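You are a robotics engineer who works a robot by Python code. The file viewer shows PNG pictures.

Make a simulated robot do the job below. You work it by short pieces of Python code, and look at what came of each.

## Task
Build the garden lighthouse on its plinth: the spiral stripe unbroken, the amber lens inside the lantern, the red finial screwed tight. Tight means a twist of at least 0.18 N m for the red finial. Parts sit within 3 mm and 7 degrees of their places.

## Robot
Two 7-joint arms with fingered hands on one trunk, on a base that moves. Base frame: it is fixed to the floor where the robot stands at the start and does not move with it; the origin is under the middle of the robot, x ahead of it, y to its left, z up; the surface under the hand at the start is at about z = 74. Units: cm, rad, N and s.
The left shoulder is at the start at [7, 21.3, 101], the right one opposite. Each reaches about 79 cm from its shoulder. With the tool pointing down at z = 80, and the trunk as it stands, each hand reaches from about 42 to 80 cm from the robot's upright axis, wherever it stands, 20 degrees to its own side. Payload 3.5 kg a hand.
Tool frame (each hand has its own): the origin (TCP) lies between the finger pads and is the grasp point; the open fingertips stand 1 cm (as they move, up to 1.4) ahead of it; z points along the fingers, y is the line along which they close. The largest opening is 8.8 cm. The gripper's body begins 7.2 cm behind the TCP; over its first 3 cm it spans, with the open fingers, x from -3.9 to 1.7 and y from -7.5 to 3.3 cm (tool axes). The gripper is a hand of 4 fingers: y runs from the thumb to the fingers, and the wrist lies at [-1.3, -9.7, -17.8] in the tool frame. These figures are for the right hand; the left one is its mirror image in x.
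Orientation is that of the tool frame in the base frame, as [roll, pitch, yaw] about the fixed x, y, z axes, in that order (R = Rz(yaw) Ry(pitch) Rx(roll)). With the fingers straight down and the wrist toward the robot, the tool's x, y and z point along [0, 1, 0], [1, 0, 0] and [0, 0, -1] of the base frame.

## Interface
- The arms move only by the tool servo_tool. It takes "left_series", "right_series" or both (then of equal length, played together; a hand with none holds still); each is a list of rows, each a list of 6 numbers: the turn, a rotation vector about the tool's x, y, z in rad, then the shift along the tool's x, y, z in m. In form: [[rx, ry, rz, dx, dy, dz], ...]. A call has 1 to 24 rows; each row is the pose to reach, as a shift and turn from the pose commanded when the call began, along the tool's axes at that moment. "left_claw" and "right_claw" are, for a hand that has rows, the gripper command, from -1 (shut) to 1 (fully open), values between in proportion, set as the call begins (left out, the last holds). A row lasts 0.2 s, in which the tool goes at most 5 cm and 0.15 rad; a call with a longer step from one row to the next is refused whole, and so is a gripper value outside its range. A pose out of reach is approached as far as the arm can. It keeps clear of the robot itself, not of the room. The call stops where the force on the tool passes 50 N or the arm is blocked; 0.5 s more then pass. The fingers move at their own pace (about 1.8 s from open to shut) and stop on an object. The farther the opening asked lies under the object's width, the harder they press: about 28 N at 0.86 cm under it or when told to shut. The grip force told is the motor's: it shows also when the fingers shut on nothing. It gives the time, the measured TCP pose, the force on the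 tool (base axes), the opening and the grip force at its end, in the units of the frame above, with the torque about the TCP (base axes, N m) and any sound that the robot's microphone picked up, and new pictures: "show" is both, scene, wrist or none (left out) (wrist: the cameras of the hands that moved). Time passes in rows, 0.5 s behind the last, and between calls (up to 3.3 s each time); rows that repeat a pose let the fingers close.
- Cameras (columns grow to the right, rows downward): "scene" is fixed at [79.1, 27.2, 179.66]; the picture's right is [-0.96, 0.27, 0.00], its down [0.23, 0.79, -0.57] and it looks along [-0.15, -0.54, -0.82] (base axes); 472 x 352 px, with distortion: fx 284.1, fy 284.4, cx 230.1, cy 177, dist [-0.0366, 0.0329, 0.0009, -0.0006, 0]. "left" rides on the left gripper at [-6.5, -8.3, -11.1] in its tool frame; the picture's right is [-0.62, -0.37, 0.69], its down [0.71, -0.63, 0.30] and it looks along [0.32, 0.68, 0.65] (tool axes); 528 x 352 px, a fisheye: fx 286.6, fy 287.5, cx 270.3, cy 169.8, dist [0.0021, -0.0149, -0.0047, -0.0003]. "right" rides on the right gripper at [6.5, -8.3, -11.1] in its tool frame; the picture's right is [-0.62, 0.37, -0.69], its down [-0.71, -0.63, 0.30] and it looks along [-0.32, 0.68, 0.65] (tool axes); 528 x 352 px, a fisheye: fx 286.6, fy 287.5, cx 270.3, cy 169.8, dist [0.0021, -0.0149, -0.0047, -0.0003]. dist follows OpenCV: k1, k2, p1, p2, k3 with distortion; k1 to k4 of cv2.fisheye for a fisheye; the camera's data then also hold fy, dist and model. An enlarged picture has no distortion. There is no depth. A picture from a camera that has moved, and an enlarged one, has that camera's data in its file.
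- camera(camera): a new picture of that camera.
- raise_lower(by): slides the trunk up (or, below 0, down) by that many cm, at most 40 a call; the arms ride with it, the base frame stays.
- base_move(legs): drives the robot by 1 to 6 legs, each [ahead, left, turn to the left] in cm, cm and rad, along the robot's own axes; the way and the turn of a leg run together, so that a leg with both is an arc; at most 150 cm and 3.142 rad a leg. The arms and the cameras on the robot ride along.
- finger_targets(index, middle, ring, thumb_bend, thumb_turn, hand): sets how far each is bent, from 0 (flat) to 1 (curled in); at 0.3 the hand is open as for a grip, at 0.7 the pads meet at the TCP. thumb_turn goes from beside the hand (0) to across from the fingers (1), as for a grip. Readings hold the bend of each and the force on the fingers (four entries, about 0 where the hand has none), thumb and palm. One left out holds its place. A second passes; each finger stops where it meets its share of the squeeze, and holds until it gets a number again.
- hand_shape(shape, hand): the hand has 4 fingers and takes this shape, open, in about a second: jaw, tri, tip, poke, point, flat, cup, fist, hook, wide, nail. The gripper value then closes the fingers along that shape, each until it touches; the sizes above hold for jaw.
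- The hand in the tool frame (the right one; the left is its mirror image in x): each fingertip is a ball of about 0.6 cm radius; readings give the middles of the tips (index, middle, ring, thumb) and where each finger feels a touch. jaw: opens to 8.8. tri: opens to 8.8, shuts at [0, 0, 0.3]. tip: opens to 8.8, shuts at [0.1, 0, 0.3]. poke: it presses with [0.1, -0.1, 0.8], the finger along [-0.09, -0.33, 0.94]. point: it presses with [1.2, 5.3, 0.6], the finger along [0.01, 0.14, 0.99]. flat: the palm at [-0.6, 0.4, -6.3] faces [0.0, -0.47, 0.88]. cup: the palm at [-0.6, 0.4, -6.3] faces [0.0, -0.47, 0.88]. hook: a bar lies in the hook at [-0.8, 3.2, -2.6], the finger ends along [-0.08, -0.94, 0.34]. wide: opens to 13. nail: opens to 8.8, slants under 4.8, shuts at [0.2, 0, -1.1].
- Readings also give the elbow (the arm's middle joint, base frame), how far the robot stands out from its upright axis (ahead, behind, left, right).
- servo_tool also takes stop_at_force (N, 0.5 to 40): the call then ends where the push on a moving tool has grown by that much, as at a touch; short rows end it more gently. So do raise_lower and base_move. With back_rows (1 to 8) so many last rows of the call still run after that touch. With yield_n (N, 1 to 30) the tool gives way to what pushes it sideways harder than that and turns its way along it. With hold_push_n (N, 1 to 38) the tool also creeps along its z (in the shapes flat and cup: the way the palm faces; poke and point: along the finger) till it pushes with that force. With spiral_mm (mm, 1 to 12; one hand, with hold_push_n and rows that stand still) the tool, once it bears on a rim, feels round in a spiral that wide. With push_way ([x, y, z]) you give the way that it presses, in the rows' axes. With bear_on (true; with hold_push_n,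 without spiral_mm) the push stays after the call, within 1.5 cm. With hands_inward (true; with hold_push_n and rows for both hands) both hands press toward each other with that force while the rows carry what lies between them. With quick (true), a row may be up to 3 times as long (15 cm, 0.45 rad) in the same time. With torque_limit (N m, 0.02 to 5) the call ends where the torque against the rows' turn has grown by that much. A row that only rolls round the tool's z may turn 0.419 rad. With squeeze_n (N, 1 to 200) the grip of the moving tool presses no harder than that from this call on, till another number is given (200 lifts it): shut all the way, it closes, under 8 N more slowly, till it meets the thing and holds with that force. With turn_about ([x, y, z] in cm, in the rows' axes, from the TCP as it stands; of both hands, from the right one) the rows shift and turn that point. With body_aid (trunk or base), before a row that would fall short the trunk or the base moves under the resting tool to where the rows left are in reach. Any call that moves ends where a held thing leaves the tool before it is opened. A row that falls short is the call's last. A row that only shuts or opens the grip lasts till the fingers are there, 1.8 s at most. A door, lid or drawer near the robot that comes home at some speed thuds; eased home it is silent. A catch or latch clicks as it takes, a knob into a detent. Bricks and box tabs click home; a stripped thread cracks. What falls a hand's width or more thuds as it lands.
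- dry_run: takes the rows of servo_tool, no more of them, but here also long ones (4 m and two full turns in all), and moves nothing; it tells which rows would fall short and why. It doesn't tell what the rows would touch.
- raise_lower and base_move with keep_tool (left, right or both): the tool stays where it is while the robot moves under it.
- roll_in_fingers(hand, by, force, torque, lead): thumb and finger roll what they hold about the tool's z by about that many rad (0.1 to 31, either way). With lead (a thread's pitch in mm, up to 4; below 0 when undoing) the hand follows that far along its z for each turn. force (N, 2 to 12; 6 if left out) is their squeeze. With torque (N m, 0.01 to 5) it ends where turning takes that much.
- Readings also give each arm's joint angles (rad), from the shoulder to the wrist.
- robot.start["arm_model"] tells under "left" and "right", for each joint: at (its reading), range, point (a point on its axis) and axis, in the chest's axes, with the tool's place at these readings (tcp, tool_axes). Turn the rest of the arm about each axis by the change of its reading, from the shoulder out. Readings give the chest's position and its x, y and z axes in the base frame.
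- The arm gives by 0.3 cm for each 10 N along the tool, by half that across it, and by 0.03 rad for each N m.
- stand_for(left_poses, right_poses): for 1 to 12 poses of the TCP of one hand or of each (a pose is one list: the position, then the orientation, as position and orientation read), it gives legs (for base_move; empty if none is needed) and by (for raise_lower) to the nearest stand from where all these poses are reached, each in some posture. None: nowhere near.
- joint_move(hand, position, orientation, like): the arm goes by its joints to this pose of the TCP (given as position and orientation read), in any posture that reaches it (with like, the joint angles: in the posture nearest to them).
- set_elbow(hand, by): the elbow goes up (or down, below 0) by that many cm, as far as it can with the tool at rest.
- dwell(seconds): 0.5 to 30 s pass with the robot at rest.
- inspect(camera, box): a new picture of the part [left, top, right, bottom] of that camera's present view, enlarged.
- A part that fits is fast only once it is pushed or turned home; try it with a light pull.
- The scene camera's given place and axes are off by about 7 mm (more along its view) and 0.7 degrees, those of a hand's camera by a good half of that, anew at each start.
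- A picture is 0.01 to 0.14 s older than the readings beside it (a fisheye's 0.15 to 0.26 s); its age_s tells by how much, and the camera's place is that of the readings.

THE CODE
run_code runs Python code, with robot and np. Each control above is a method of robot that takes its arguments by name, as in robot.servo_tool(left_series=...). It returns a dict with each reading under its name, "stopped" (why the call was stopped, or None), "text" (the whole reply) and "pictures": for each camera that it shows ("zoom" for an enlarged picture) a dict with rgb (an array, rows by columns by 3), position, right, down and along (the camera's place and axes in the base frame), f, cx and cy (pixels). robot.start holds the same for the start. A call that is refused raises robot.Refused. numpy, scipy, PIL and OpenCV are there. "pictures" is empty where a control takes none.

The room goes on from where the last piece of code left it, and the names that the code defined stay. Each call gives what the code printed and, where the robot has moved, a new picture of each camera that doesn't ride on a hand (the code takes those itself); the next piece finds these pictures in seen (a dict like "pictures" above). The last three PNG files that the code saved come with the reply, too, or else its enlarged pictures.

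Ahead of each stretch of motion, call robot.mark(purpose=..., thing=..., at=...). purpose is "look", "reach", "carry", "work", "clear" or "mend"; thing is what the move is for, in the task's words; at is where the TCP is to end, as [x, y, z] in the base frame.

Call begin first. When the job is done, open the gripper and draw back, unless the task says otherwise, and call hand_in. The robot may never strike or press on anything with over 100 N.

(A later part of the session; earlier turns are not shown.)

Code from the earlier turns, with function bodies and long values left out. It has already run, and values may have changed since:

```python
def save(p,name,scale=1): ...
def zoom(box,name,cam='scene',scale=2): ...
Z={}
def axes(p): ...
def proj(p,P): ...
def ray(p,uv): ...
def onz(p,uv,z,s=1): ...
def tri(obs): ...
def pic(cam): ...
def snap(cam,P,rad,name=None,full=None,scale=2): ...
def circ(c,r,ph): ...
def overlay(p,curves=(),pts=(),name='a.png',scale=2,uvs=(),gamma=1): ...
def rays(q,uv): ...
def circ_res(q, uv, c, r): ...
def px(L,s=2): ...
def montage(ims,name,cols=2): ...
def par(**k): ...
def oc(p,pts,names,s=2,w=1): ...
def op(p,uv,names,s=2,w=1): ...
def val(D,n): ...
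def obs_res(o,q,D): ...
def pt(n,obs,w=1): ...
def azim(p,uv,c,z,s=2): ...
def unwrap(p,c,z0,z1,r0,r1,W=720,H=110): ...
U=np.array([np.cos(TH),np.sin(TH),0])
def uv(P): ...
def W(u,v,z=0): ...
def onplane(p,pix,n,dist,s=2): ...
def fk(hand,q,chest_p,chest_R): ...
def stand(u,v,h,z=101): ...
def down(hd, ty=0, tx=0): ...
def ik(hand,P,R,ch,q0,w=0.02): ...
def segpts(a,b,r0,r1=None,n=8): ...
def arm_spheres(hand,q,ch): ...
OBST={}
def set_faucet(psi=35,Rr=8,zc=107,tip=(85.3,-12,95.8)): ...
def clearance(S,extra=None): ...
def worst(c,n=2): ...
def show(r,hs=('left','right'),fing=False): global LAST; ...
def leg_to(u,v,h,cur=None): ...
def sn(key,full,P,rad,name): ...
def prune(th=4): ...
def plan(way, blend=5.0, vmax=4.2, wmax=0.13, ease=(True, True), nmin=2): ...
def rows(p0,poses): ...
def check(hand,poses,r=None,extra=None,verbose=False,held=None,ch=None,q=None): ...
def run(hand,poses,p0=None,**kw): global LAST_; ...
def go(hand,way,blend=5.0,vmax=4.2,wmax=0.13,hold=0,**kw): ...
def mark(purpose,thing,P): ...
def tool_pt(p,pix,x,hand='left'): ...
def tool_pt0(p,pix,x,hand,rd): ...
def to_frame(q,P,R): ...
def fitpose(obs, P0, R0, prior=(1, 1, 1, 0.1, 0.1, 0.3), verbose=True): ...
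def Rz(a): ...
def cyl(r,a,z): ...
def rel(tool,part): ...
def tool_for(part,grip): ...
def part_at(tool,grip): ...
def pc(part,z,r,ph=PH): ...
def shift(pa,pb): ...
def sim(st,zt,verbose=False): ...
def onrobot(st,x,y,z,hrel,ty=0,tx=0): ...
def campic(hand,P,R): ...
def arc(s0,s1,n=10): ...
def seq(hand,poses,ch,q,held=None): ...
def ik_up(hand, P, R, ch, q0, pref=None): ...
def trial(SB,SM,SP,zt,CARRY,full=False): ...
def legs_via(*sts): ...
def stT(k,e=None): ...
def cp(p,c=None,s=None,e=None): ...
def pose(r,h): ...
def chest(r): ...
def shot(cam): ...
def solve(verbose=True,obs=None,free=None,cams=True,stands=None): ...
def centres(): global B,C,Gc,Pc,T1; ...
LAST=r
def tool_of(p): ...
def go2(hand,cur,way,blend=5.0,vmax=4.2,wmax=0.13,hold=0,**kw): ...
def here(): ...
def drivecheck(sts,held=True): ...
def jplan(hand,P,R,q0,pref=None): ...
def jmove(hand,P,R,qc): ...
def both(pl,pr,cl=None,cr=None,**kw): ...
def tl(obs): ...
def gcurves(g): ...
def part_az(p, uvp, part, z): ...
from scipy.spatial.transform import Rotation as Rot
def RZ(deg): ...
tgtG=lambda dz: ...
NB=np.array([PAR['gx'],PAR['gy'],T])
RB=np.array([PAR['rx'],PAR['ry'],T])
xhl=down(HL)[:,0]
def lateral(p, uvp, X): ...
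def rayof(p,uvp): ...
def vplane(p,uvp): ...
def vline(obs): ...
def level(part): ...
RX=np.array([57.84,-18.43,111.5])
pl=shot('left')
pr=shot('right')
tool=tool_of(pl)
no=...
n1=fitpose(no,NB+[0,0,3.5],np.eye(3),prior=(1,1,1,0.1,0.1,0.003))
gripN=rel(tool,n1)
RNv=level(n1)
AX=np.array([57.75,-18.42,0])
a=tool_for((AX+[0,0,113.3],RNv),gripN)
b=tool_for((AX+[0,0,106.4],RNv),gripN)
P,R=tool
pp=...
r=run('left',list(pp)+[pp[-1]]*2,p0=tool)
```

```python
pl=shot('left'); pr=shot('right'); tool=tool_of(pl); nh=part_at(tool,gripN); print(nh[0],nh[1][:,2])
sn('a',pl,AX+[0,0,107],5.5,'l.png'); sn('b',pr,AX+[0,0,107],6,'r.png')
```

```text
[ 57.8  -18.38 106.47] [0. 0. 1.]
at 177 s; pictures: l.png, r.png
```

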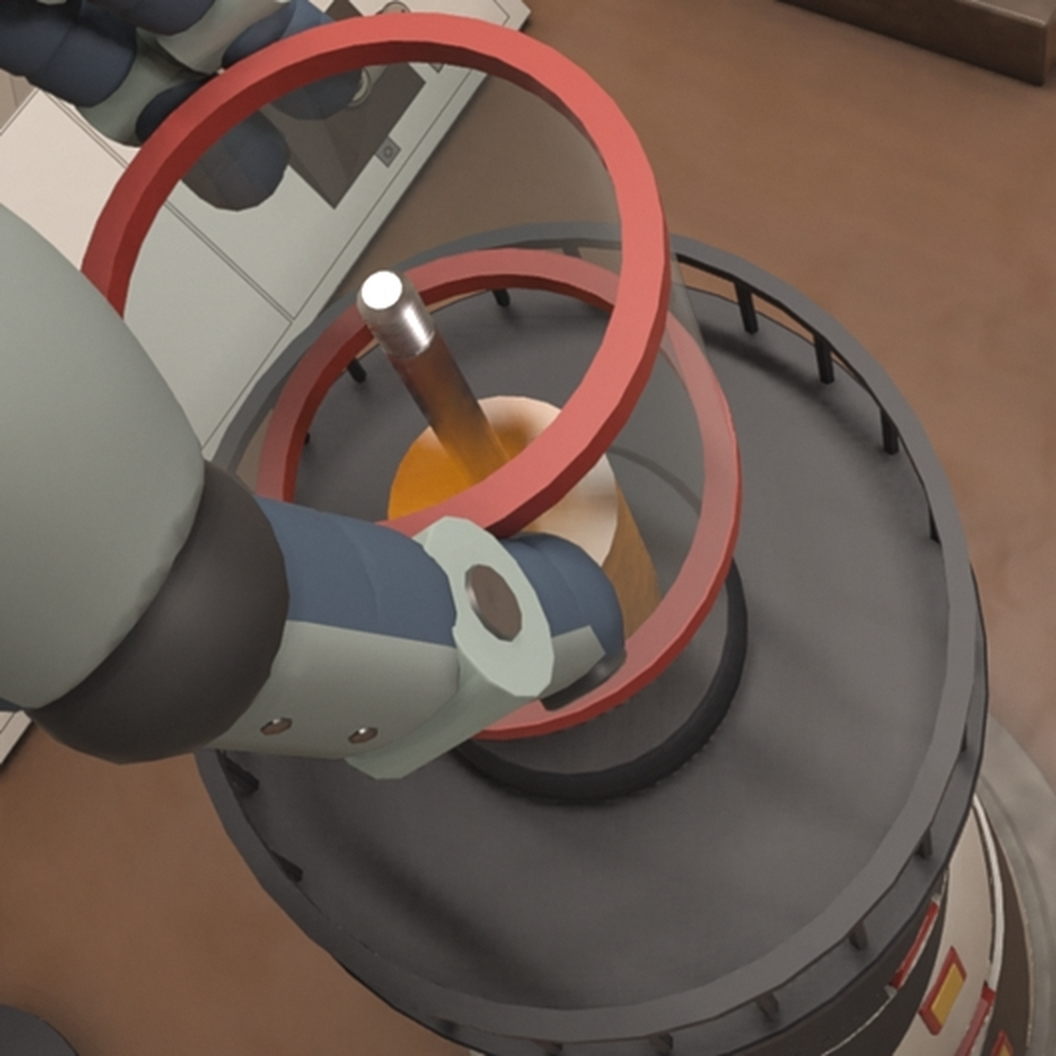

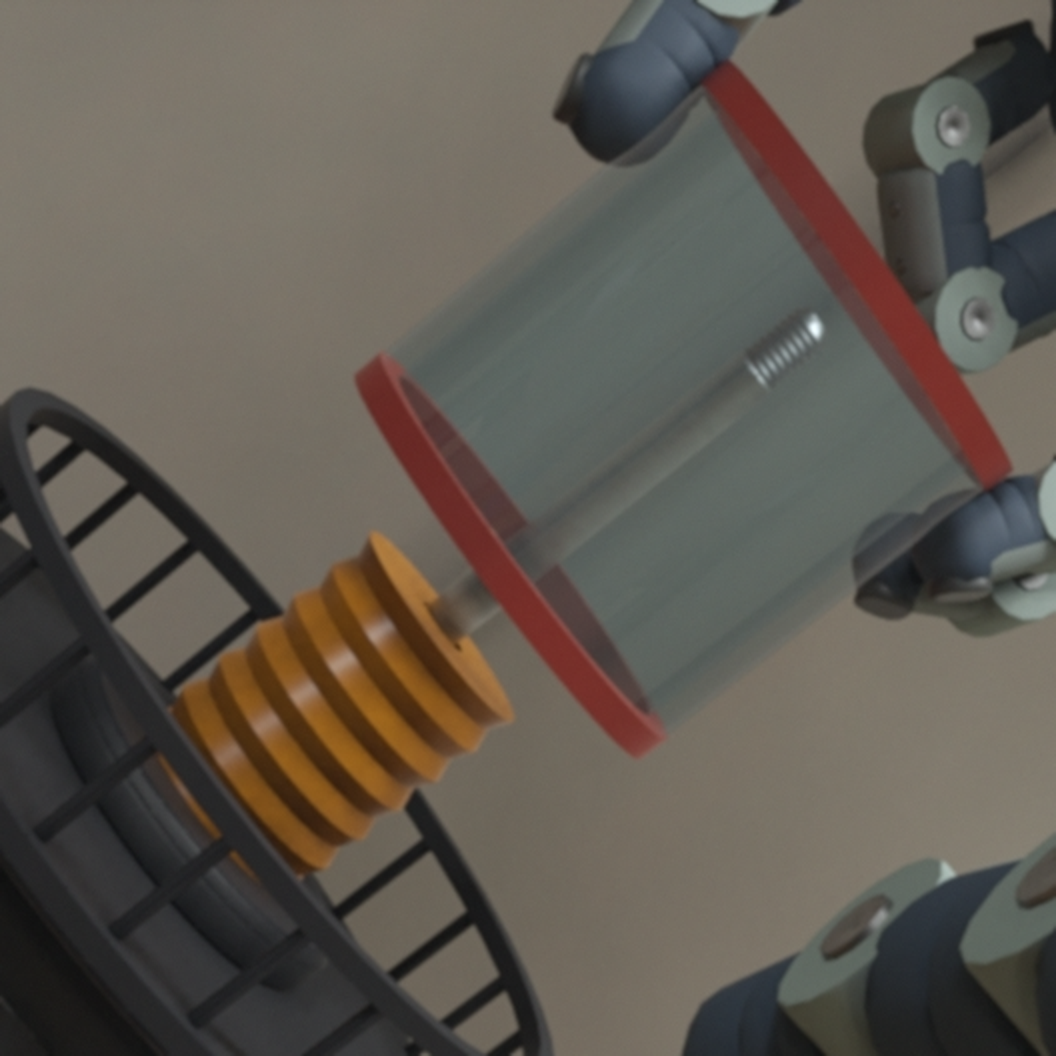

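```python
no=[('c',Z['a'],[(82,268),(130,160),(230,66),(340,20),(420,12),(530,38),(615,100),(660,200),(655,320),(600,425),(530,497)],(5.42,2.86)),
('c',Z['a'],[(259,480),(280,400),(340,318),(430,262),(510,248),(600,268),(690,335),(733,440),(722,560),(670,650),(600,705)],(0.35,2.86)),
('p',Z['b'],(496,568),(0,0,0)),('p',Z['b'],(870,265),(0,0,5.42))]
n2=fitpose(no,nh[0],nh[1],prior=(1,1,1,0.1,0.1,0.003))
bo=[('p',Z['a'],(382,290),(0,0,9.35)),('p',Z['b'],(819,322),(0,0,9.35)),('p',Z['b'],(452,619),(0,0,3.54)),
    ('c',Z['a'],[(726,610),(712,680),(665,745),(590,774),(520,768),(480,745),(640,458),(690,497)],(0,2.2))]
b2=fitpose(bo,AX+[0,0,102.12],np.eye(3),prior=(1,1,0.1,0.01,0.01,0.003))
print(n2[0],n2[1][:,2],b2[0],b2[1][:,2])
overlay(Z['a'],[pc(n2,5.42,2.86),pc(n2,0.35,2.86),pc(b2,0,2.2),pc(b2,-0.7,2.31),pc(b2,3.54,1.45)],name='l.png',scale=2)
```

```text
fit [ 58.46  15.73 106.81] axis [0.01 0.01 1.  ] az 32.4 sd [0.01 0.02 0.02 0.   0.   0.  ] rms [0.6, 0.9, 1.7, 0.7]
fit [ 58.48  15.71 102.17] axis [ 0.01 -0.    1.  ] az 32.6 sd [0.02 0.02 0.04 0.   0.   0.  ] rms [1.1, 1.5, 3.6, 2.5]
[ 57.75 -18.19 106.81] [0.02 0.   1.  ] [ 57.75 -18.22 102.17] [ 0.01 -0.01  1.  ]
at 177 s; pictures: l.png
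```

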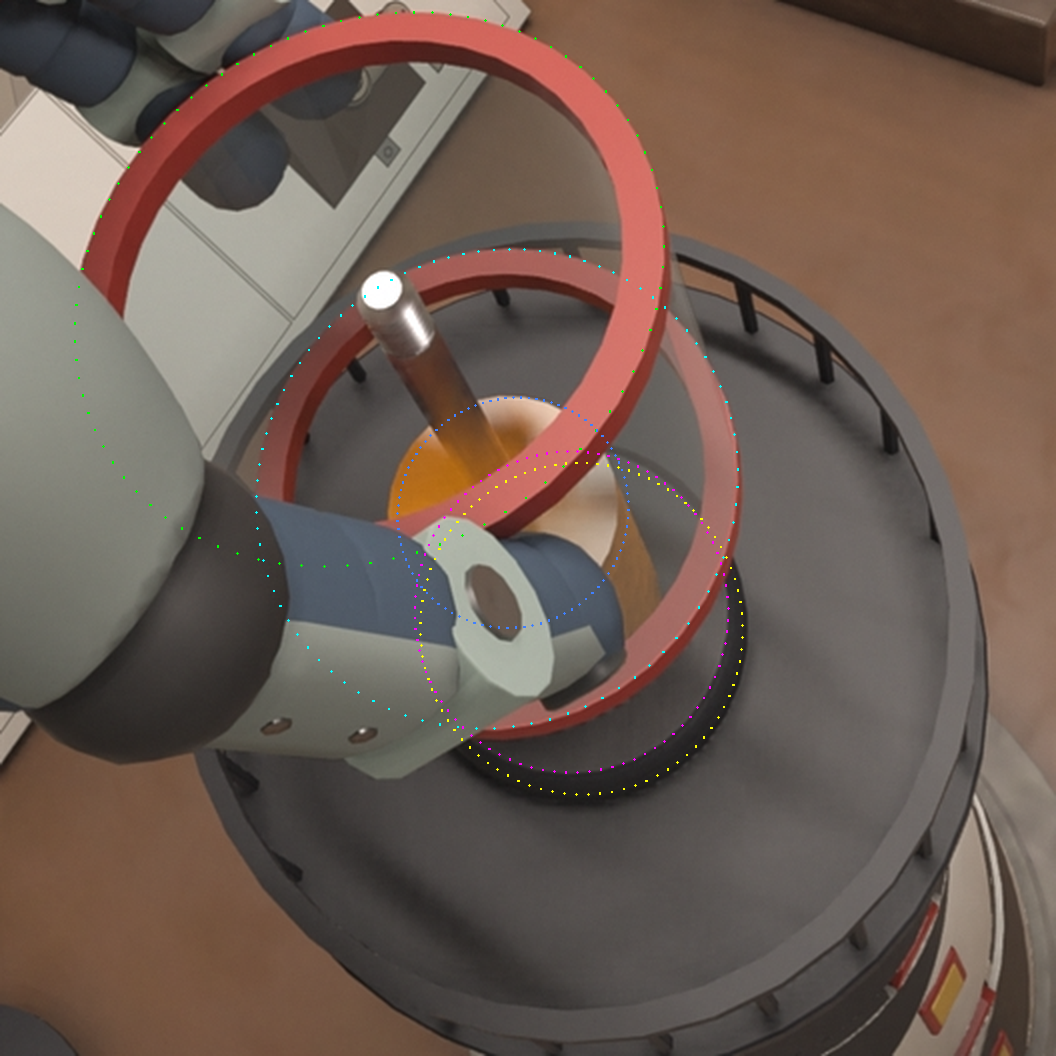

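```python
gripN=rel(tool,n2)
b=tool_for((np.array([b2[0][0],b2[0][1],101.45-0.45])-0.06*xhl,level(n2)),gripN)
P,R=tool
fr=np.array([0.3,0.8,1.3,1.8,2.3,2.8,3.3,3.75,4.15,4.5,4.85,5.2,5.5,5.8])/5.8
from scipy.spatial.transform import Slerp
sl=Slerp([0,1],Rot.from_matrix([R,b[1]]))
pp=[(P+(b[0]-P)*[min(1,2*f),min(1,2*f),f],sl(min(1,2*f)).as_matrix()) for f in fr]
mark('carry','lantern',b[0]+[0,0,0.45])
r=run('left',pp+[pp[-1]]*2,p0=tool,stop_at_force=6); show(r,('left',),True)
pl=shot('left'); pr=shot('right'); tool=tool_of(pl); nh=part_at(tool,gripN); print(nh[0],nh[1][:,2])
sn('a',pl,AX+[0,0,104],5.5,'l.png'); sn('b',pr,AX+[0,0,105],6,'r.png')
```

```text
t 180.6 stopped: stopped in row 15 (left hand): the force on the tool changed by as much as was asked; the commanded pose now lies on the row's line, as far along as the tool got base [ 9.59 15.83] -0.3 chest z 116.78 {}
  left uv [ 59.02  15.64 105.81] hd -29.8 z [-0.22 -0.4  -0.89] F [0.9, -0.4, 1.7] M [0.0, 0.02, 0.0] w 5.04 grip 9.7 q [2.555, 0.105, 0.264, 1.866, -0.391, -0.209, -0.065] elb [ 35.05  39.53 139.84]
   tips [[-0.69, 2.97, 0.35], [0.69, 2.87, 0.28], [2.13, -0.4, -5.53], [0.07, -3.41, 0.28]] bend [0.49, 0.49, 1.0, 0.46, 0.99] ff [4.4, 5.0, 0.0, 0.0, 8.9, 0.0] {'left_touch': [[-0.73, 2.55, 0.27], [0.62, 2.53, 0.4], None, [-0.15, -2.98, 0.32]]}
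t 180.6 stopped: stopped in row 15 (left hand): the force on the tool changed by as much as was asked; the commanded pose now lies on the row's line, as far along as the tool got base [ 9.59 15.83] -0.3 chest z 116.78 {}
  left uv [ 59.02  15.64 105.81] hd -29.8 z [-0.22 -0.4  -0.89] F [0.9, -0.4, 1.7] M [0.0, 0.02, 0.0] w 5.04 grip 9.7 q [2.555, 0.105, 0.264, 1.866, -0.391, -0.209, -0.065] elb [ 35.05  39.53 139.84]
   tips [[-0.69, 2.97, 0.35], [0.69, 2.87, 0.28], [2.13, -0.4, -5.53], [0.07, -3.41, 0.28]] bend [0.49, 0.49, 1.0, 0.46, 0.99] ff [4.4, 5.0, 0.0, 0.0, 8.9, 0.0] {'left_touch': [[-0.73, 2.55, 0.27], [0.62, 2.53, 0.4], None, [-0.15, -2.98, 0.32]]}
[ 57.79 -18.45 101.45] [-0. -0.  1.]
at 181 s; pictures: scene, l.png, r.png
```

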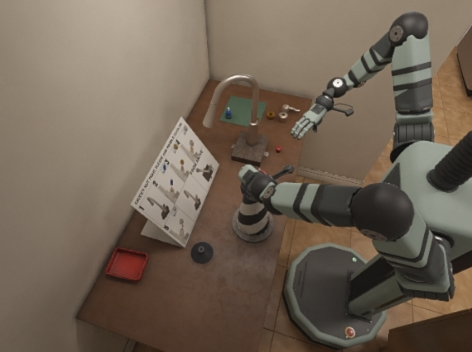

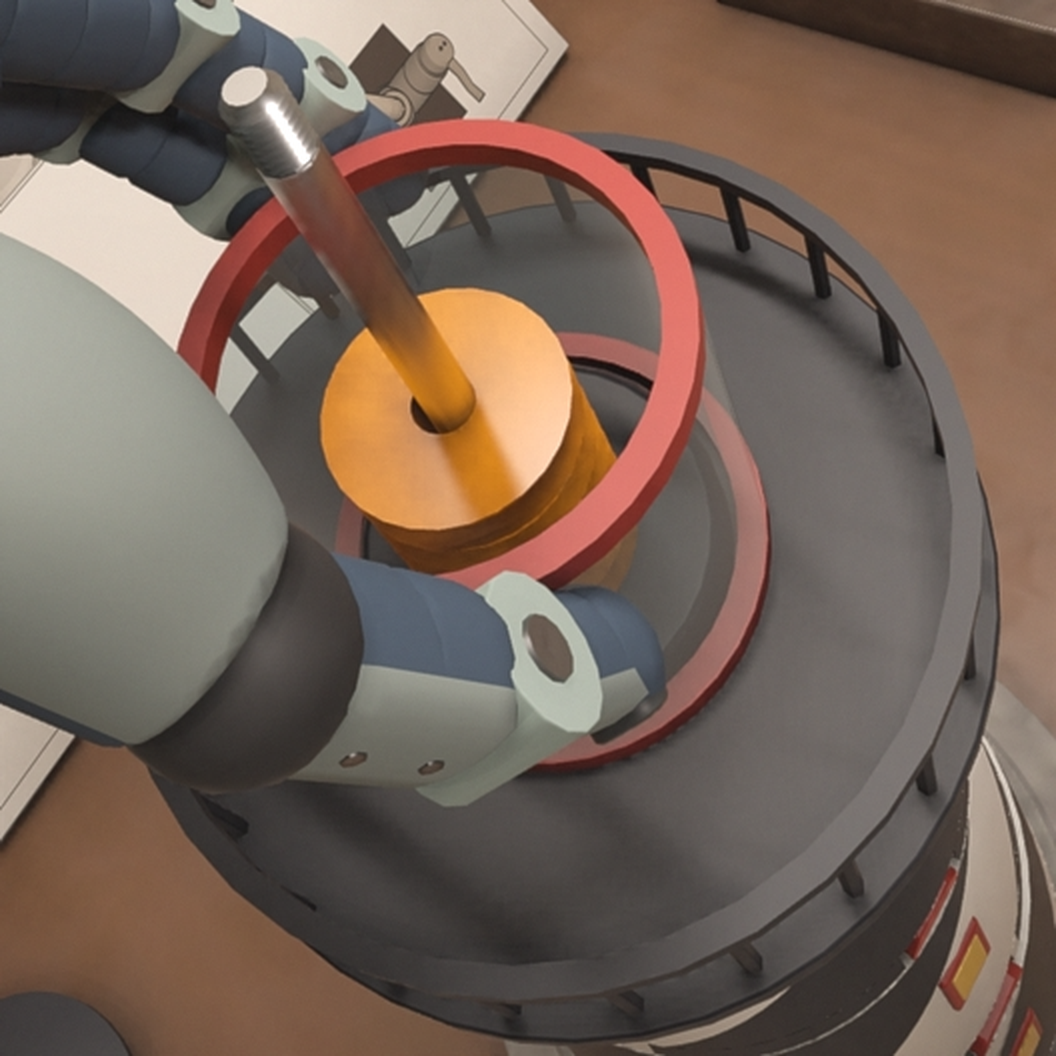

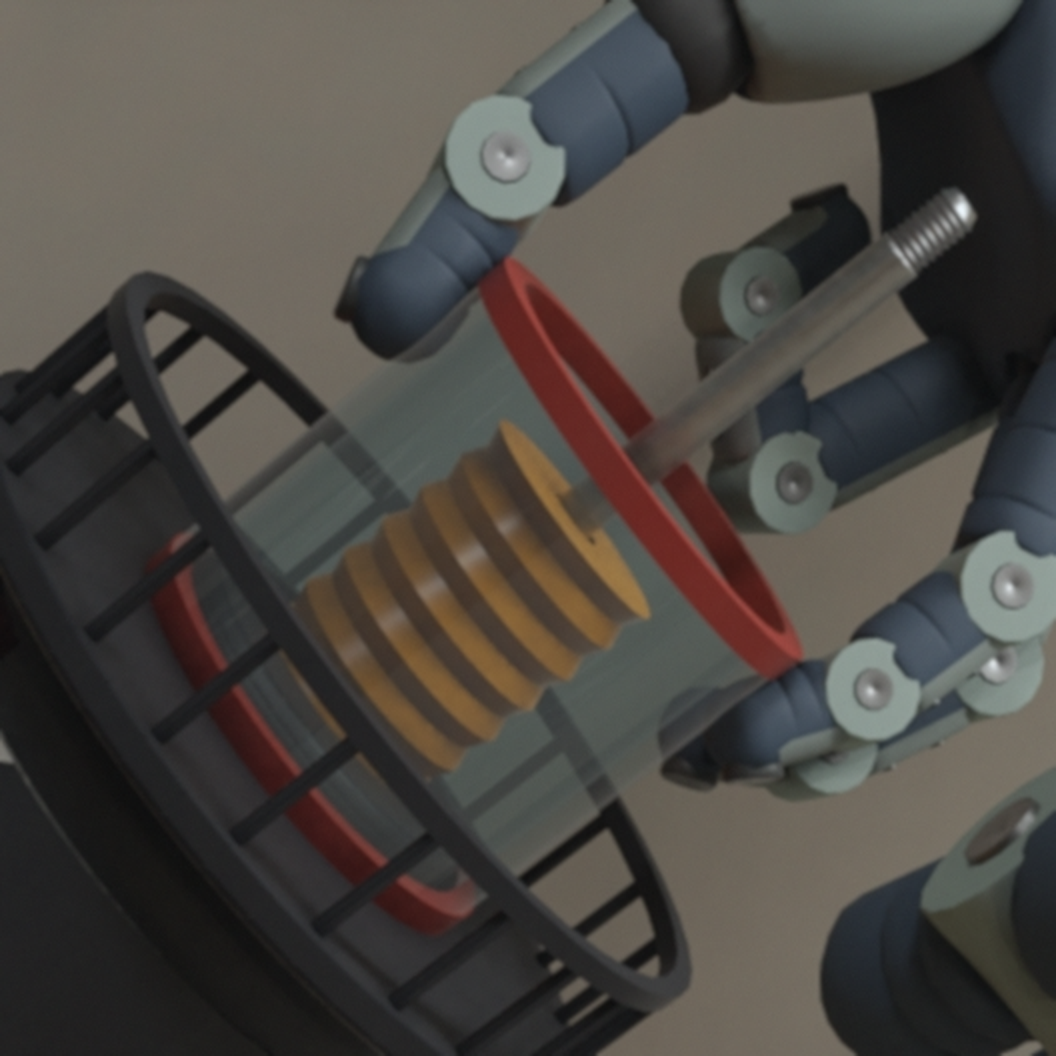

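```python
OBST['lantern']=[(AX+[2.7*np.cos(a),2.7*np.sin(a),z],0.2) for a in np.linspace(0,2*np.pi,16,endpoint=False) for z in (104,106.7)]
OBST.pop('roof',None)
P,R=tool
Pr=RB+[0,0,4.13-0.55+0.3]
for h in (-40,-55,-70):
    Rr=down(h)
    way=[(P,R),(P+5*xhl+[0,0,1.8],R),(Pr+[0,0,9]-2.5*xhl,Rr),(Pr+[0,0,4],Rr),(Pr,Rr)]
    pp=plan(way,blend=4,vmax=3.4)
    Pu=RX+[0,0,1.2+3.9]
    p2=plan([(Pr,Rr),(Pr+(Pu-Pr)*[0.3,0.3,1.04],Rr),(Pu,Rr)],blend=8)
    print(h,len(pp),len(p2)); check('left',pp[2:]); check('left',list(pp[2:])+list(p2))
sn('c',pr,RB+[0,0,2],6,'r.png')
```

```text
-40 14 16
ik err 0.00 q end [ 1.62  0.15  0.02  0.91 -0.45 -0.23 -0.63] [(0.5, 'board', 'fing'), (2.2, 'table', 'fing'), (3.8, 'rail', 'fing'), (5.1, 'lantern', 'fing'), (6.9, 'rod', 'wrist')]
ik err 0.00 q end [ 2.9  -0.14  0.26  1.75 -0.34 -0.48 -0.13] [(0.5, 'board', 'fing'), (2.2, 'table', 'fing'), (3.8, 'rail', 'fing'), (5.1, 'lantern', 'fing'), (6.9, 'rod', 'wrist')]
-55 14 16
ik err 0.00 q end [ 1.48  0.2   0.12  0.62 -0.57 -0.52 -0.81] [(1.3, 'board', 'fing'), (2.2, 'table', 'fing'), (3.7, 'rail', 'fing'), (5.1, 'lantern', 'fing'), (6.9, 'lens', 'fing')]
ik err 0.00 q end [ 2.82 -0.07  0.23  1.67 -0.48 -0.56 -0.33] [(1.3, 'board', 'fing'), (2.2, 'table', 'fing'), (3.7, 'rail', 'fing'), (5.1, 'lantern', 'fing'), (6.9, 'lens', 'fing')]
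-70 14 16
ik err 0.03 q end [ 1.28  0.17  0.73  0.2  -0.   -1.04 -1.6 ] [(2.2, 'table', 'fing'), (2.6, 'board', 'fing'), (3.6, 'rail', 'fing'), (5.0, 'lantern', 'fing'), (6.8, 'lens', 'fing')]
ik err 5.63 q end [ 1.86 -0.18  1.01  0.06 -1.47 -2.01  0.55] [(2.2, 'table', 'fing'), (2.6, 'board', 'fing'), (3.6, 'rail', 'fing'), (5.0, 'lantern', 'fing'), (6.8, 'lens', 'fing')]
at 181 s; pictures: r.png
```

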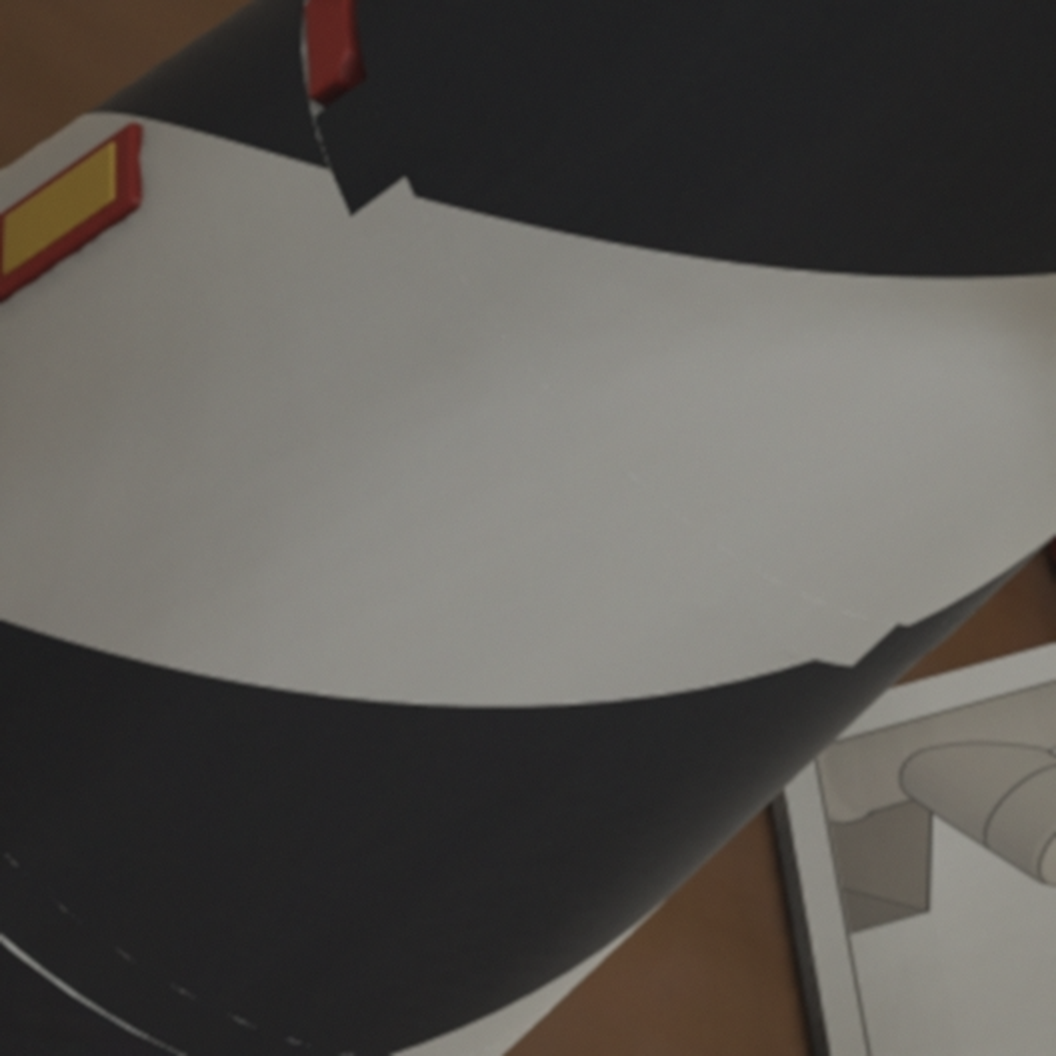

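```python
HR=-48; Rr=down(HR); xr_=Rr[:,0]; yr_=Rr[:,1]
P,R=tool
q1=(P+5.5*xhl+[0,0,1.5],R)
mark('clear','lantern',q1[0])
r=robot.servo_tool(left_series=[[0]*6],left_claw=0.85); show(r,('left',),True)
r=run('left',plan([(P,R),q1],vmax=2.5,ease=(True,False)),p0=tool)
Prh=Pr+[0,0,0.7]
pp=plan([pose(LAST,'left'),(Pr+[0,0,11]-2.5*xhl,Rr),(Pr+[0,0,4],Rr),(Prh,Rr)],blend=4,vmax=3.4,ease=(False,True))
check('left',pp)
mark('reach','roof',Pr)
r=run('left',list(pp)+[pp[-1]],left_claw=0.05); show(r,('left',),True)
```

```text
t 182.7 stopped: None base [ 9.59 15.83] -0.3 chest z 116.78 {}
  left uv [ 58.87  15.61 105.8 ] hd -29.8 z [-0.22 -0.4  -0.89] F [0.5, 0.3, 0.1] M [-0.01, -0.01, 0.05] w 7.91 grip 0.1 q [2.555, 0.105, 0.262, 1.869, -0.393, -0.204, -0.068] elb [ 35.05  39.53 139.84]
   tips [[-0.71, 4.65, 0.33], [0.7, 4.65, 0.27], [2.11, -0.58, -4.68], [0.03, -4.82, 0.22]] bend [0.33, 0.33, 0.95, 0.35, 0.98] ff [0.0, 0.0, 0.1, 0.0, 0.0, 0.0] {}
t 184.0 stopped: None base [ 9.59 15.83] -0.3 chest z 116.78 {}
  left uv [ 61.72  20.77 107.37] hd -29.8 z [-0.22 -0.4  -0.89] F [0.2, -0.7, -0.4] M [0.02, 0.02, 0.02] w 7.91 grip 0.1 q [2.543, 0.201, 0.18, 1.763, -0.435, -0.358, -0.127] elb [ 35.23  42.36 139.25]
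   tips [[-0.71, 4.65, 0.33], [0.7, 4.65, 0.27], [2.11, -0.58, -4.68], [0.03, -4.82, 0.22]] bend [0.33, 0.33, 0.95, 0.35, 0.98] ff [0.0, 0.0, 0.1, 0.1, 0.0, 0.1] {}
ik err 0.00 q end [ 1.59  0.18  0.05  0.81 -0.52 -0.36 -0.73] [(1.4, 'board', 'fing'), (2.9, 'table', 'fing'), (4.5, 'rail', 'fing'), (6.2, 'lantern', 'fing'), (7.6, 'tower', 'fing')]
t 187.1 stopped: None base [ 9.59 15.83] -0.3 chest z 116.81 {}
  left uv [73.74 33.12 78.54] hd -47.8 z [-0.  0. -1.] F [-0.6, -0.1, -0.2] M [-0.02, 0.02, 0.0] w 4.59 grip 0.0 q [1.602, 0.173, 0.038, 0.836, -0.527, -0.342, -0.721] elb [ 45.78  41.81 114.9 ]
   tips [[-0.72, 2.92, 0.35], [0.8, 2.91, 0.44], [2.12, -0.53, -4.6], [-0.01, -3.04, 0.36]] bend [0.49, 0.49, 0.95, 0.48, 1.0] ff [0.1, 0.1, 0.0, 0.1, 0.1, 0.0] {}
t 187.1 stopped: None base [ 9.59 15.83] -0.3 chest z 116.81 {}
  left uv [73.74 33.12 78.54] hd -47.8 z [-0.  0. -1.] F [-0.6, -0.1, -0.2] M [-0.02, 0.02, 0.0] w 4.59 grip 0.0 q [1.602, 0.173, 0.038, 0.836, -0.527, -0.342, -0.721] elb [ 45.78  41.81 114.9 ]
   tips [[-0.72, 2.92, 0.35], [0.8, 2.91, 0.44], [2.12, -0.53, -4.6], [-0.01, -3.04, 0.36]] bend [0.49, 0.49, 0.95, 0.48, 1.0] ff [0.1, 0.1, 0.0, 0.1, 0.1, 0.0] {}
at 187 s; pictures: scene
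```

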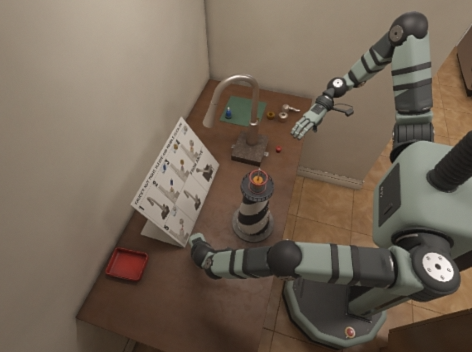

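```python
pl=shot('left'); pr=shot('right'); tool=tool_of(pl)
sn('a',pl,RB+[0,0,2.5],5,'l.png'); sn('c',pr,AX+[0,0,105],7,'r2.png')
f0=(RB,np.eye(3))
overlay(Z['a'],[pc(f0,4.13,1.19),pc(f0,4.13,0.38),pc(f0,0.82,4.28)],name='l.png',scale=2,gamma=0.7)
```

```text
at 187 s; pictures: r2.png, l.png
```

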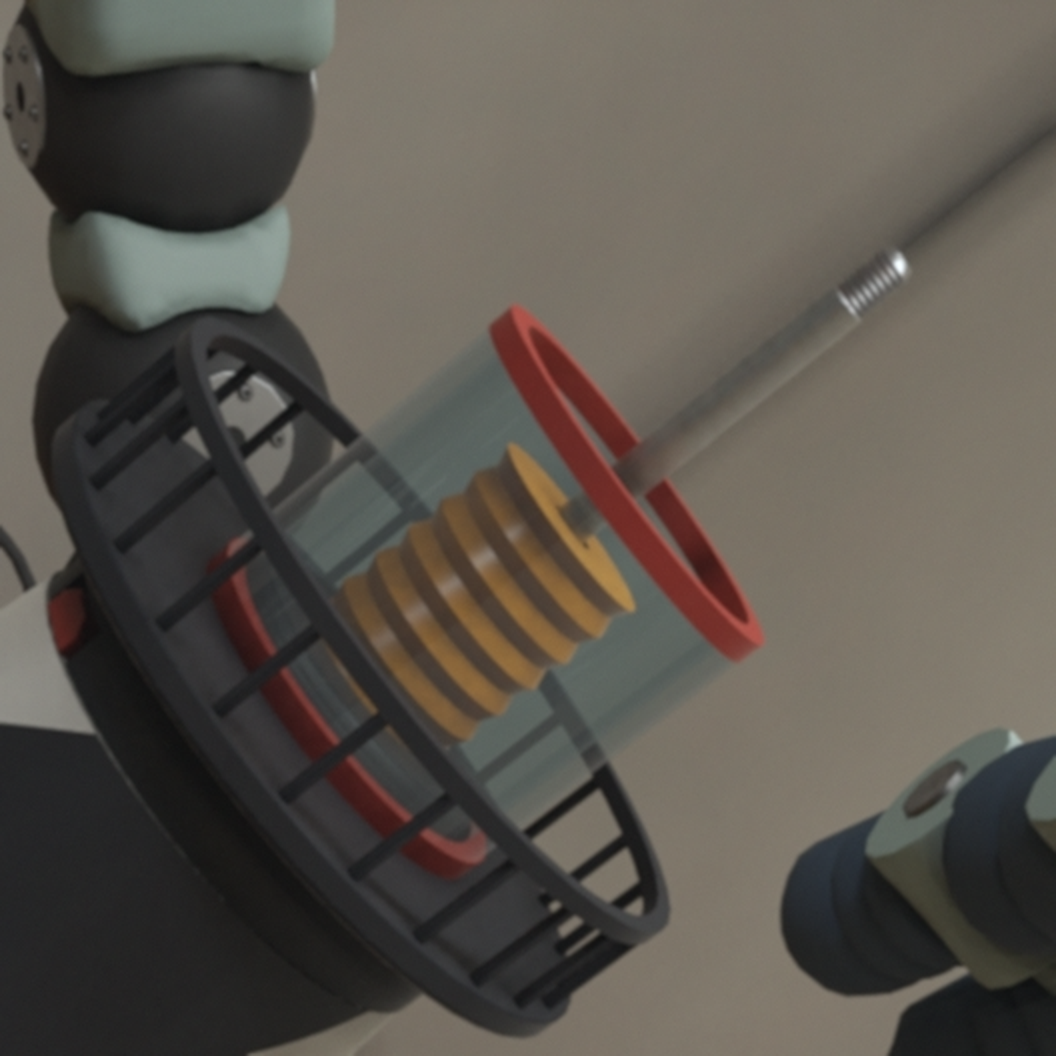

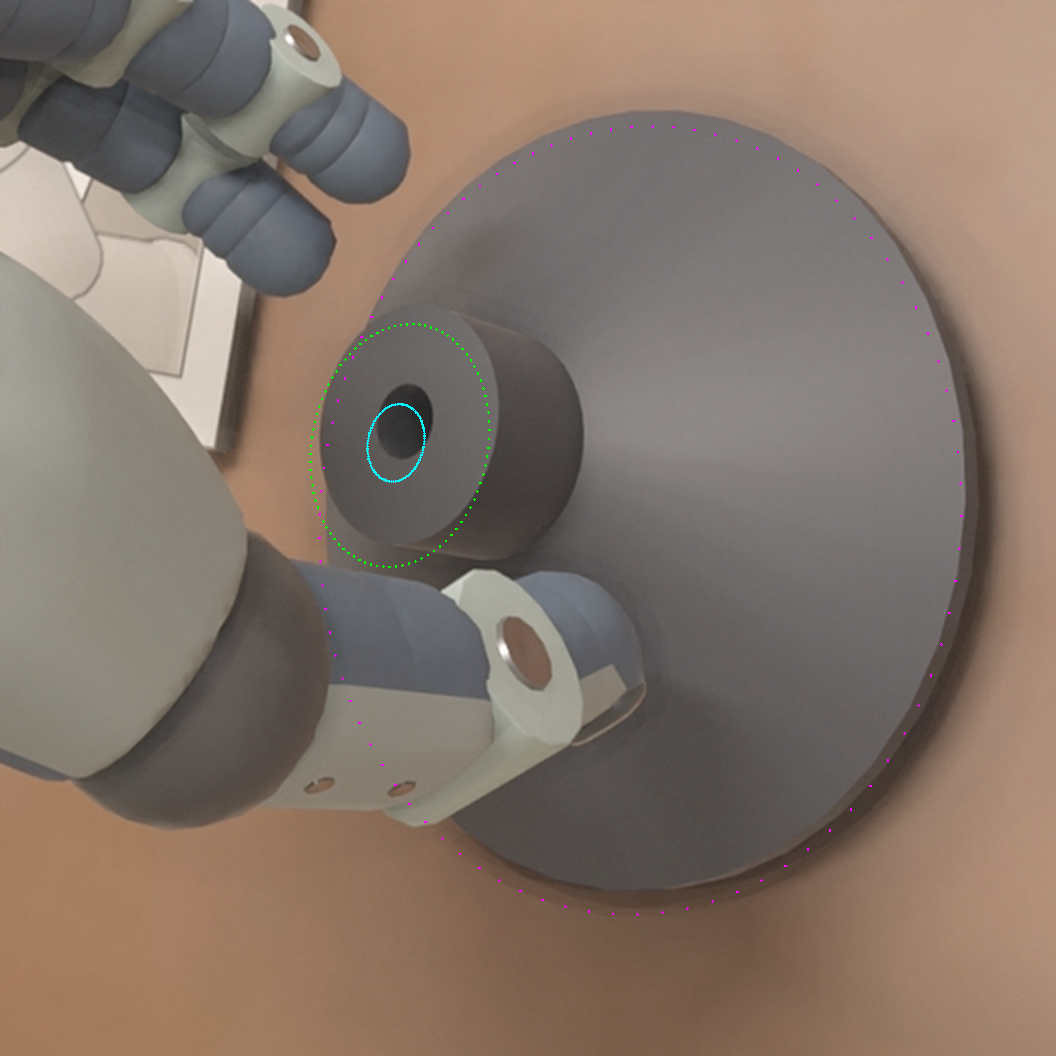

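```python
fo=[('p',Z['a'],(406,421),(0,0,4.13)),
('c',Z['a'],[(320,435),(345,355),(420,304),(470,322),(497,400),(480,485),(440,530),(395,545),(345,515)],(4.13,1.19)),
('c',Z['a'],[(382,290),(440,210),(530,140),(650,110),(760,132),(860,195),(930,300),(964,440),(950,620),(900,740),(800,840),(680,885),(560,876),(480,840)],(0.82,4.28))]
f1=fitpose(fo,RB,np.eye(3),prior=(1,1,0.2,0.005,0.005,0.003))
d=f1[0]+[0,0,4.13]-tool[0]; print(d@xr_,d@yr_,d[2])
for zz in (2.7,2.9,3.1): print(zz,part_az(Z['a'],(584,430),f1,zz))
```

```text
fit [73.79 33.07 74.09] axis [-0.  0.  1.] az 32.6 sd [0.02 0.02 0.03 0.   0.   0.  ] rms [0.0, 0.5, 0.9]
0.33319184061148815 -0.11705329530329527 -0.2342020793902151
2.7 (np.float64(156.52510455736285), np.float64(1.1544840346723106))
2.9 (np.float64(154.43671471179206), np.float64(1.2953912978649893))
3.1 (np.float64(152.7598316156924), np.float64(1.437681060662862))
at 187 s; pictures: none, as the robot has not moved
```

```python
P,R=tool
Pk2=P+0.33*xr_-[0,0,0.55]
r=run('left',[(P+(Pk2-P)*0.6,R),(Pk2,R)],p0=tool)
r=robot.servo_tool(left_series=[[0]*6],left_claw=-1,squeeze_n=12); show(r,('left',),True)
pl=shot('left'); sn('a',pl,RB+[0,0,2.5],5,'l.png')
```

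```text
t 187.9 stopped: None base [ 9.59 15.83] -0.3 chest z 116.82 {}
  left uv [73.98 33.16 78.07] hd -47.8 z [-0.  0. -1.] F [0.4, -0.5, -0.7] M [-0.02, -0.01, 0.0] w 4.59 grip 0.2 q [1.573, 0.175, 0.049, 0.789, -0.527, -0.36, -0.717] elb [ 45.68  41.75 114.12]
   tips [[-0.72, 2.92, 0.35], [0.8, 2.91, 0.44], [2.12, -0.53, -4.6], [-0.01, -3.04, 0.36]] bend [0.49, 0.49, 0.95, 0.48, 1.0] ff [0.0, 0.0, 0.0, 0.0, 0.1, 0.0] {}
t 189.6 stopped: None base [ 9.59 15.83] -0.3 chest z 116.81 {}
  left uv [73.97 33.17 78.08] hd -47.8 z [-0.  0. -1.] F [0.0, 0.5, -0.5] M [0.0, -0.03, -0.03] w 1.5 grip 7.8 q [1.573, 0.176, 0.047, 0.791, -0.527, -0.36, -0.719] elb [ 45.68  41.75 114.12]
   tips [[-0.74, 1.38, 0.29], [0.69, 1.19, 0.4], [2.13, -0.65, -4.83], [-0.16, -1.7, 0.25]] bend [0.64, 0.64, 0.96, 0.62, 1.0] ff [3.5, 5.1, 0.0, 0.1, 8.2, 0.0] {'left_touch': [[-0.65, 0.84, 0.31], [0.53, 0.88, 0.46], None, [-0.11, -1.38, 0.34]]}
at 190 s; pictures: scene, l.png
```

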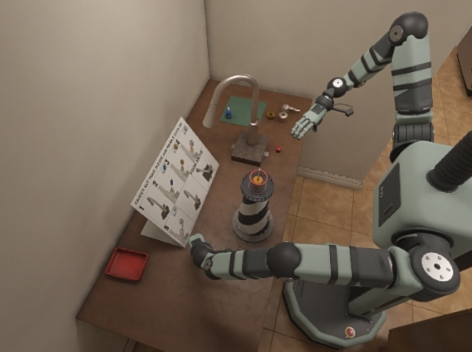

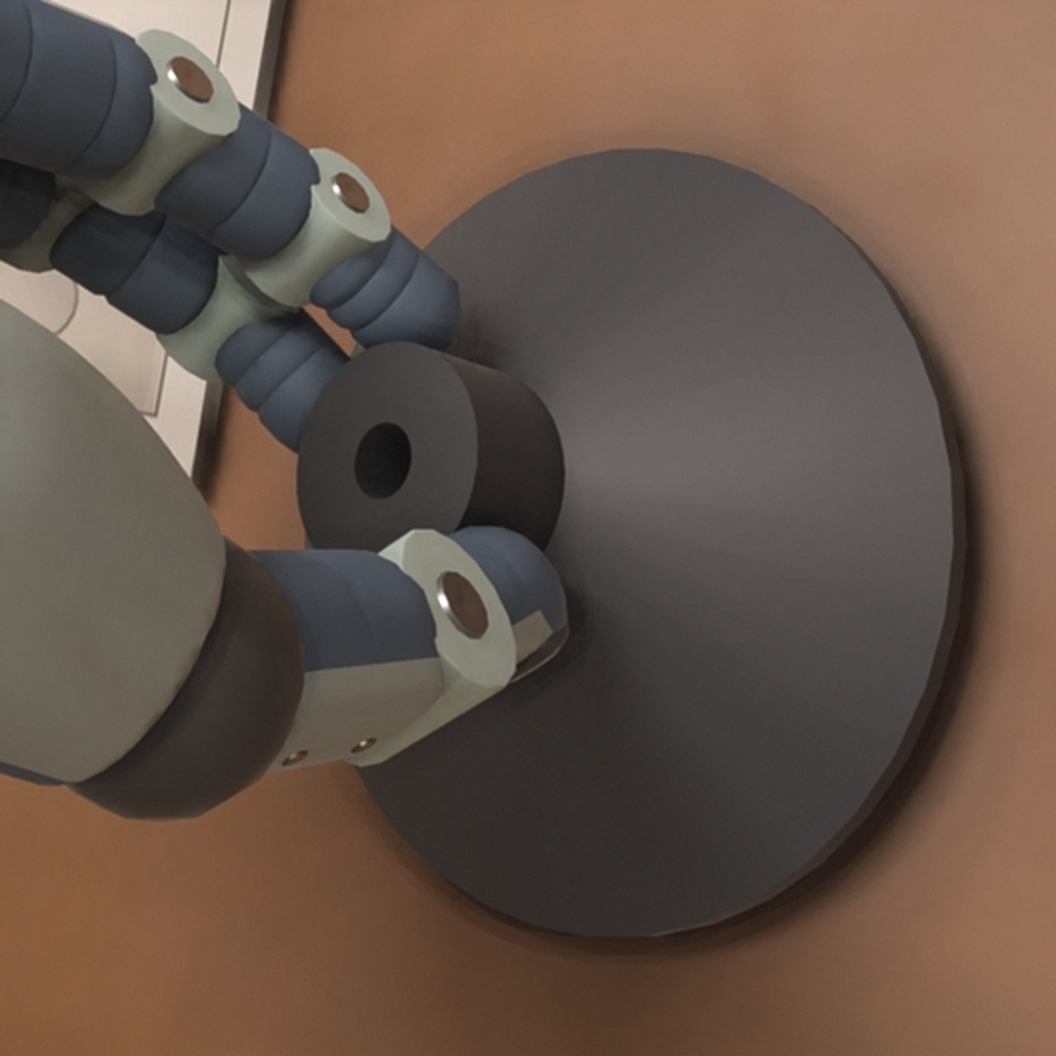

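```python
P,R=pose(LAST,'left')
mark('carry','roof',AX+[0,0,110.3])
r=run('left',[(P+[0,0,z]-U*max(0,z-1)*0.2,R) for z in (0,0.3,1.0,2.2,3.5)]); show(r,('left',),True)
pl=shot('left'); tool=tool_of(pl); sn('a',pl,tool[0]-[0,0,1.5],5,'l.png')
```

```text
t 191.0 stopped: None base [ 9.59 15.83] -0.3 chest z 116.81 {}
  left uv [73.36 33.28 81.76] hd -47.8 z [-0.  0. -1.] F [-0.3, -0.3, -0.7] M [0.0, 0.01, -0.02] w 1.51 grip 7.9 q [1.723, 0.171, 0.003, 0.97, -0.536, -0.321, -0.721] elb [ 45.88  41.8  118.56]
   tips [[-0.8, 1.32, 0.26], [0.69, 1.19, 0.4], [2.05, -0.39, -5.49], [-0.16, -1.7, 0.25]] bend [0.64, 0.64, 1.0, 0.61, 1.0] ff [4.1, 4.8, 0.1, 0.0, 8.4, 0.0] {'left_touch': [[-0.56, 0.86, 0.34], [0.55, 0.89, 0.45], None, [-0.13, -1.31, 0.28]]}
t 191.0 stopped: None base [ 9.59 15.83] -0.3 chest z 116.81 {}
  left uv [73.36 33.28 81.76] hd -47.8 z [-0.  0. -1.] F [-0.3, -0.3, -0.7] M [0.0, 0.01, -0.02] w 1.51 grip 7.9 q [1.723, 0.171, 0.003, 0.97, -0.536, -0.321, -0.721] elb [ 45.88  41.8  118.56]
   tips [[-0.8, 1.32, 0.26], [0.69, 1.19, 0.4], [2.05, -0.39, -5.49], [-0.16, -1.7, 0.25]] bend [0.64, 0.64, 1.0, 0.61, 1.0] ff [4.1, 4.8, 0.1, 0.0, 8.4, 0.0] {'left_touch': [[-0.56, 0.86, 0.34], [0.55, 0.89, 0.45], None, [-0.13, -1.31, 0.28]]}
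at 191 s; pictures: scene, l.png
```

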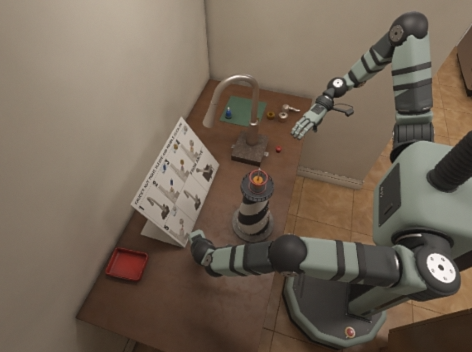

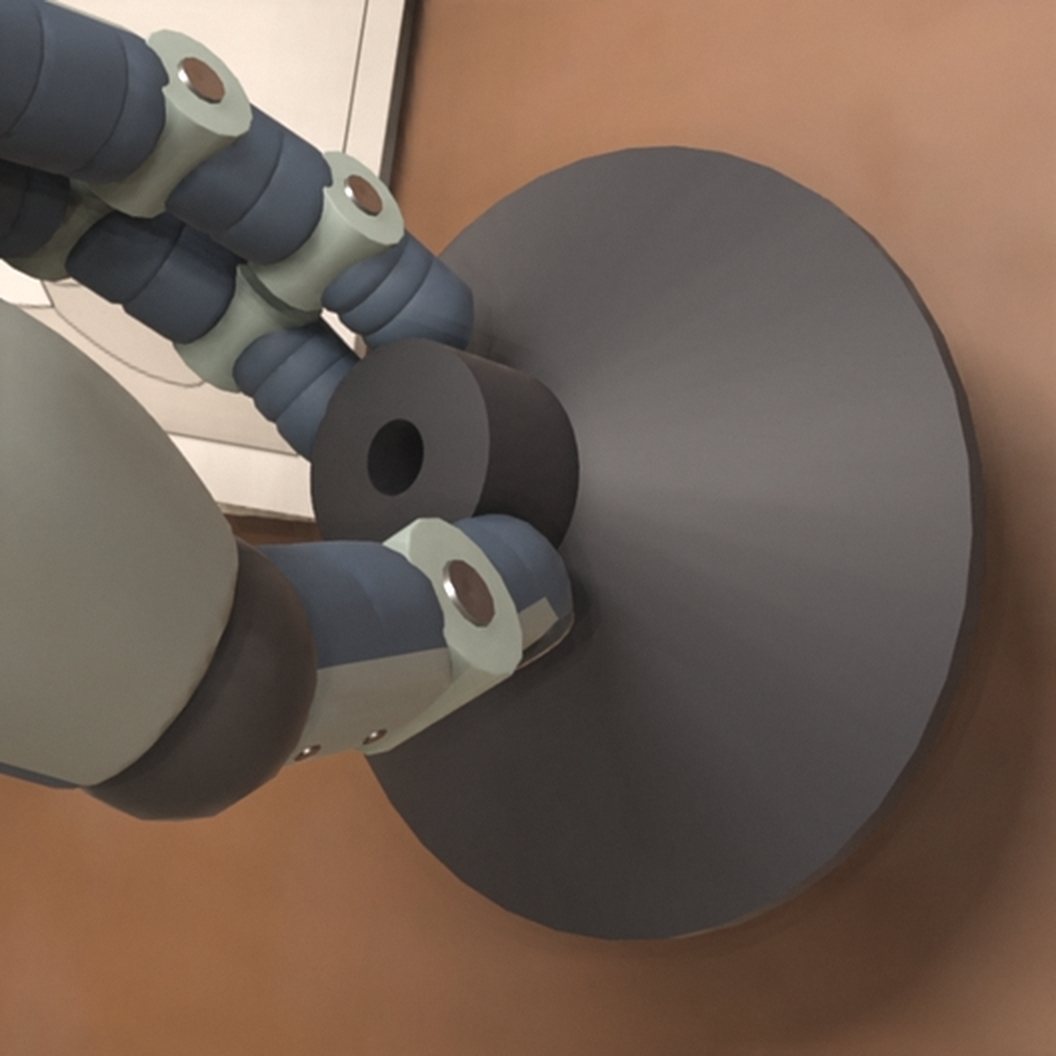

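```python
P,R=tool
RX=np.array([57.8,-18.42,111.5])
Pu=RX+[0,0,1.2+3.95]+0.2*yr_
pp=plan([(P,R),(P+(Pu-P)*[0.35,0.35,1.04],Rr),(Pu,Rr)],blend=8,vmax=3.4)
for q in pp[-9:]: print(uv(q[0]),round(np.hypot(*(q[0]-RX)[:2]),1))
check('left',pp)
d=robot.dry_run(left_series=rows(tool,pp)); print(d['text'])
if 'every row is in reach' in d['text']:
    r=run('left',list(pp)+[pp[-1]]*2,p0=tool); show(r,('left',),True)
```

```text
[ 69.68  28.64 108.03] 17.1
[ 69.19  28.04 111.31] 16.3
[ 68.27  26.92 114.34] 14.9
[ 66.65  24.96 116.51] 12.3
[ 64.58  22.46 117.34] 9.1
[ 62.43  19.86 117.19] 5.7
[ 60.6   17.64 116.92] 2.9
[ 59.38  16.16 116.74] 1.0
[ 58.77  15.42 116.65] 0.2
ik err 0.00 q end [ 2.86 -0.12  0.23  1.7  -0.44 -0.52 -0.23] [(3.7, 'board', 'fing'), (6.9, 'table', 'fing'), (7.1, 'rod', 'fing'), (9.3, 'lantern', 'fing'), (9.7, 'rail', 'cam')]
every row is in reach
left fingertips at the last pose, as now bent (base frame): [[57.3, -19.9, 116.1], [58.7, -19.5, 116.1], [59.8, -17.7, 122.0], [57.5, -16.8, 116.1]]
t 195.1 stopped: None base [ 9.59 15.83] -0.3 chest z 116.76 {}
  left uv [ 58.55  15.36 116.56] hd -48.2 z [ 0. -0. -1.] F [0.0, -0.3, 0.4] M [0.0, 0.01, -0.01] w 1.51 grip 8.6 q [2.873, -0.126, 0.216, 1.728, -0.454, -0.504, -0.229] elb [ 27.08  32.6  143.95]
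   tips [[-0.8, 1.32, 0.26], [0.74, 1.22, 0.3], [2.05, -0.39, -5.49], [-0.16, -1.7, 0.25]] bend [0.64, 0.64, 1.0, 0.61, 1.0] ff [4.1, 4.8, 0.0, 0.1, 7.8, 0.1] {'left_touch': [[-0.61, 0.85, 0.27], [0.49, 0.99, 0.34], None, [-0.16, -1.24, 0.26]]}
t 195.1 stopped: None base [ 9.59 15.83] -0.3 chest z 116.76 {}
  left uv [ 58.55  15.36 116.56] hd -48.2 z [ 0. -0. -1.] F [0.0, -0.3, 0.4] M [0.0, 0.01, -0.01] w 1.51 grip 8.6 q [2.873, -0.126, 0.216, 1.728, -0.454, -0.504, -0.229] elb [ 27.08  32.6  143.95]
   tips [[-0.8, 1.32, 0.26], [0.74, 1.22, 0.3], [2.05, -0.39, -5.49], [-0.16, -1.7, 0.25]] bend [0.64, 0.64, 1.0, 0.61, 1.0] ff [4.1, 4.8, 0.0, 0.1, 7.8, 0.1] {'left_touch': [[-0.61, 0.85, 0.27], [0.49, 0.99, 0.34], None, [-0.16, -1.24, 0.26]]}
at 195 s; pictures: scene
```

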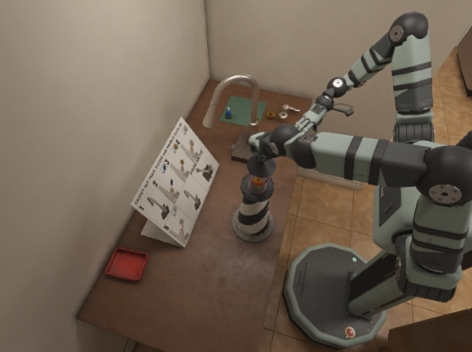

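```python
pl=shot('left'); pr=shot('right'); tool=tool_of(pl); print(uv(tool[0]))
sn('a',pl,RX+[0,0,-0.5],7,'l.png'); sn('b',pr,RX+[0,0,0],6,'r.png')
```

```text
[ 58.43  15.21 116.44]
at 195 s; pictures: l.png, r.png
```

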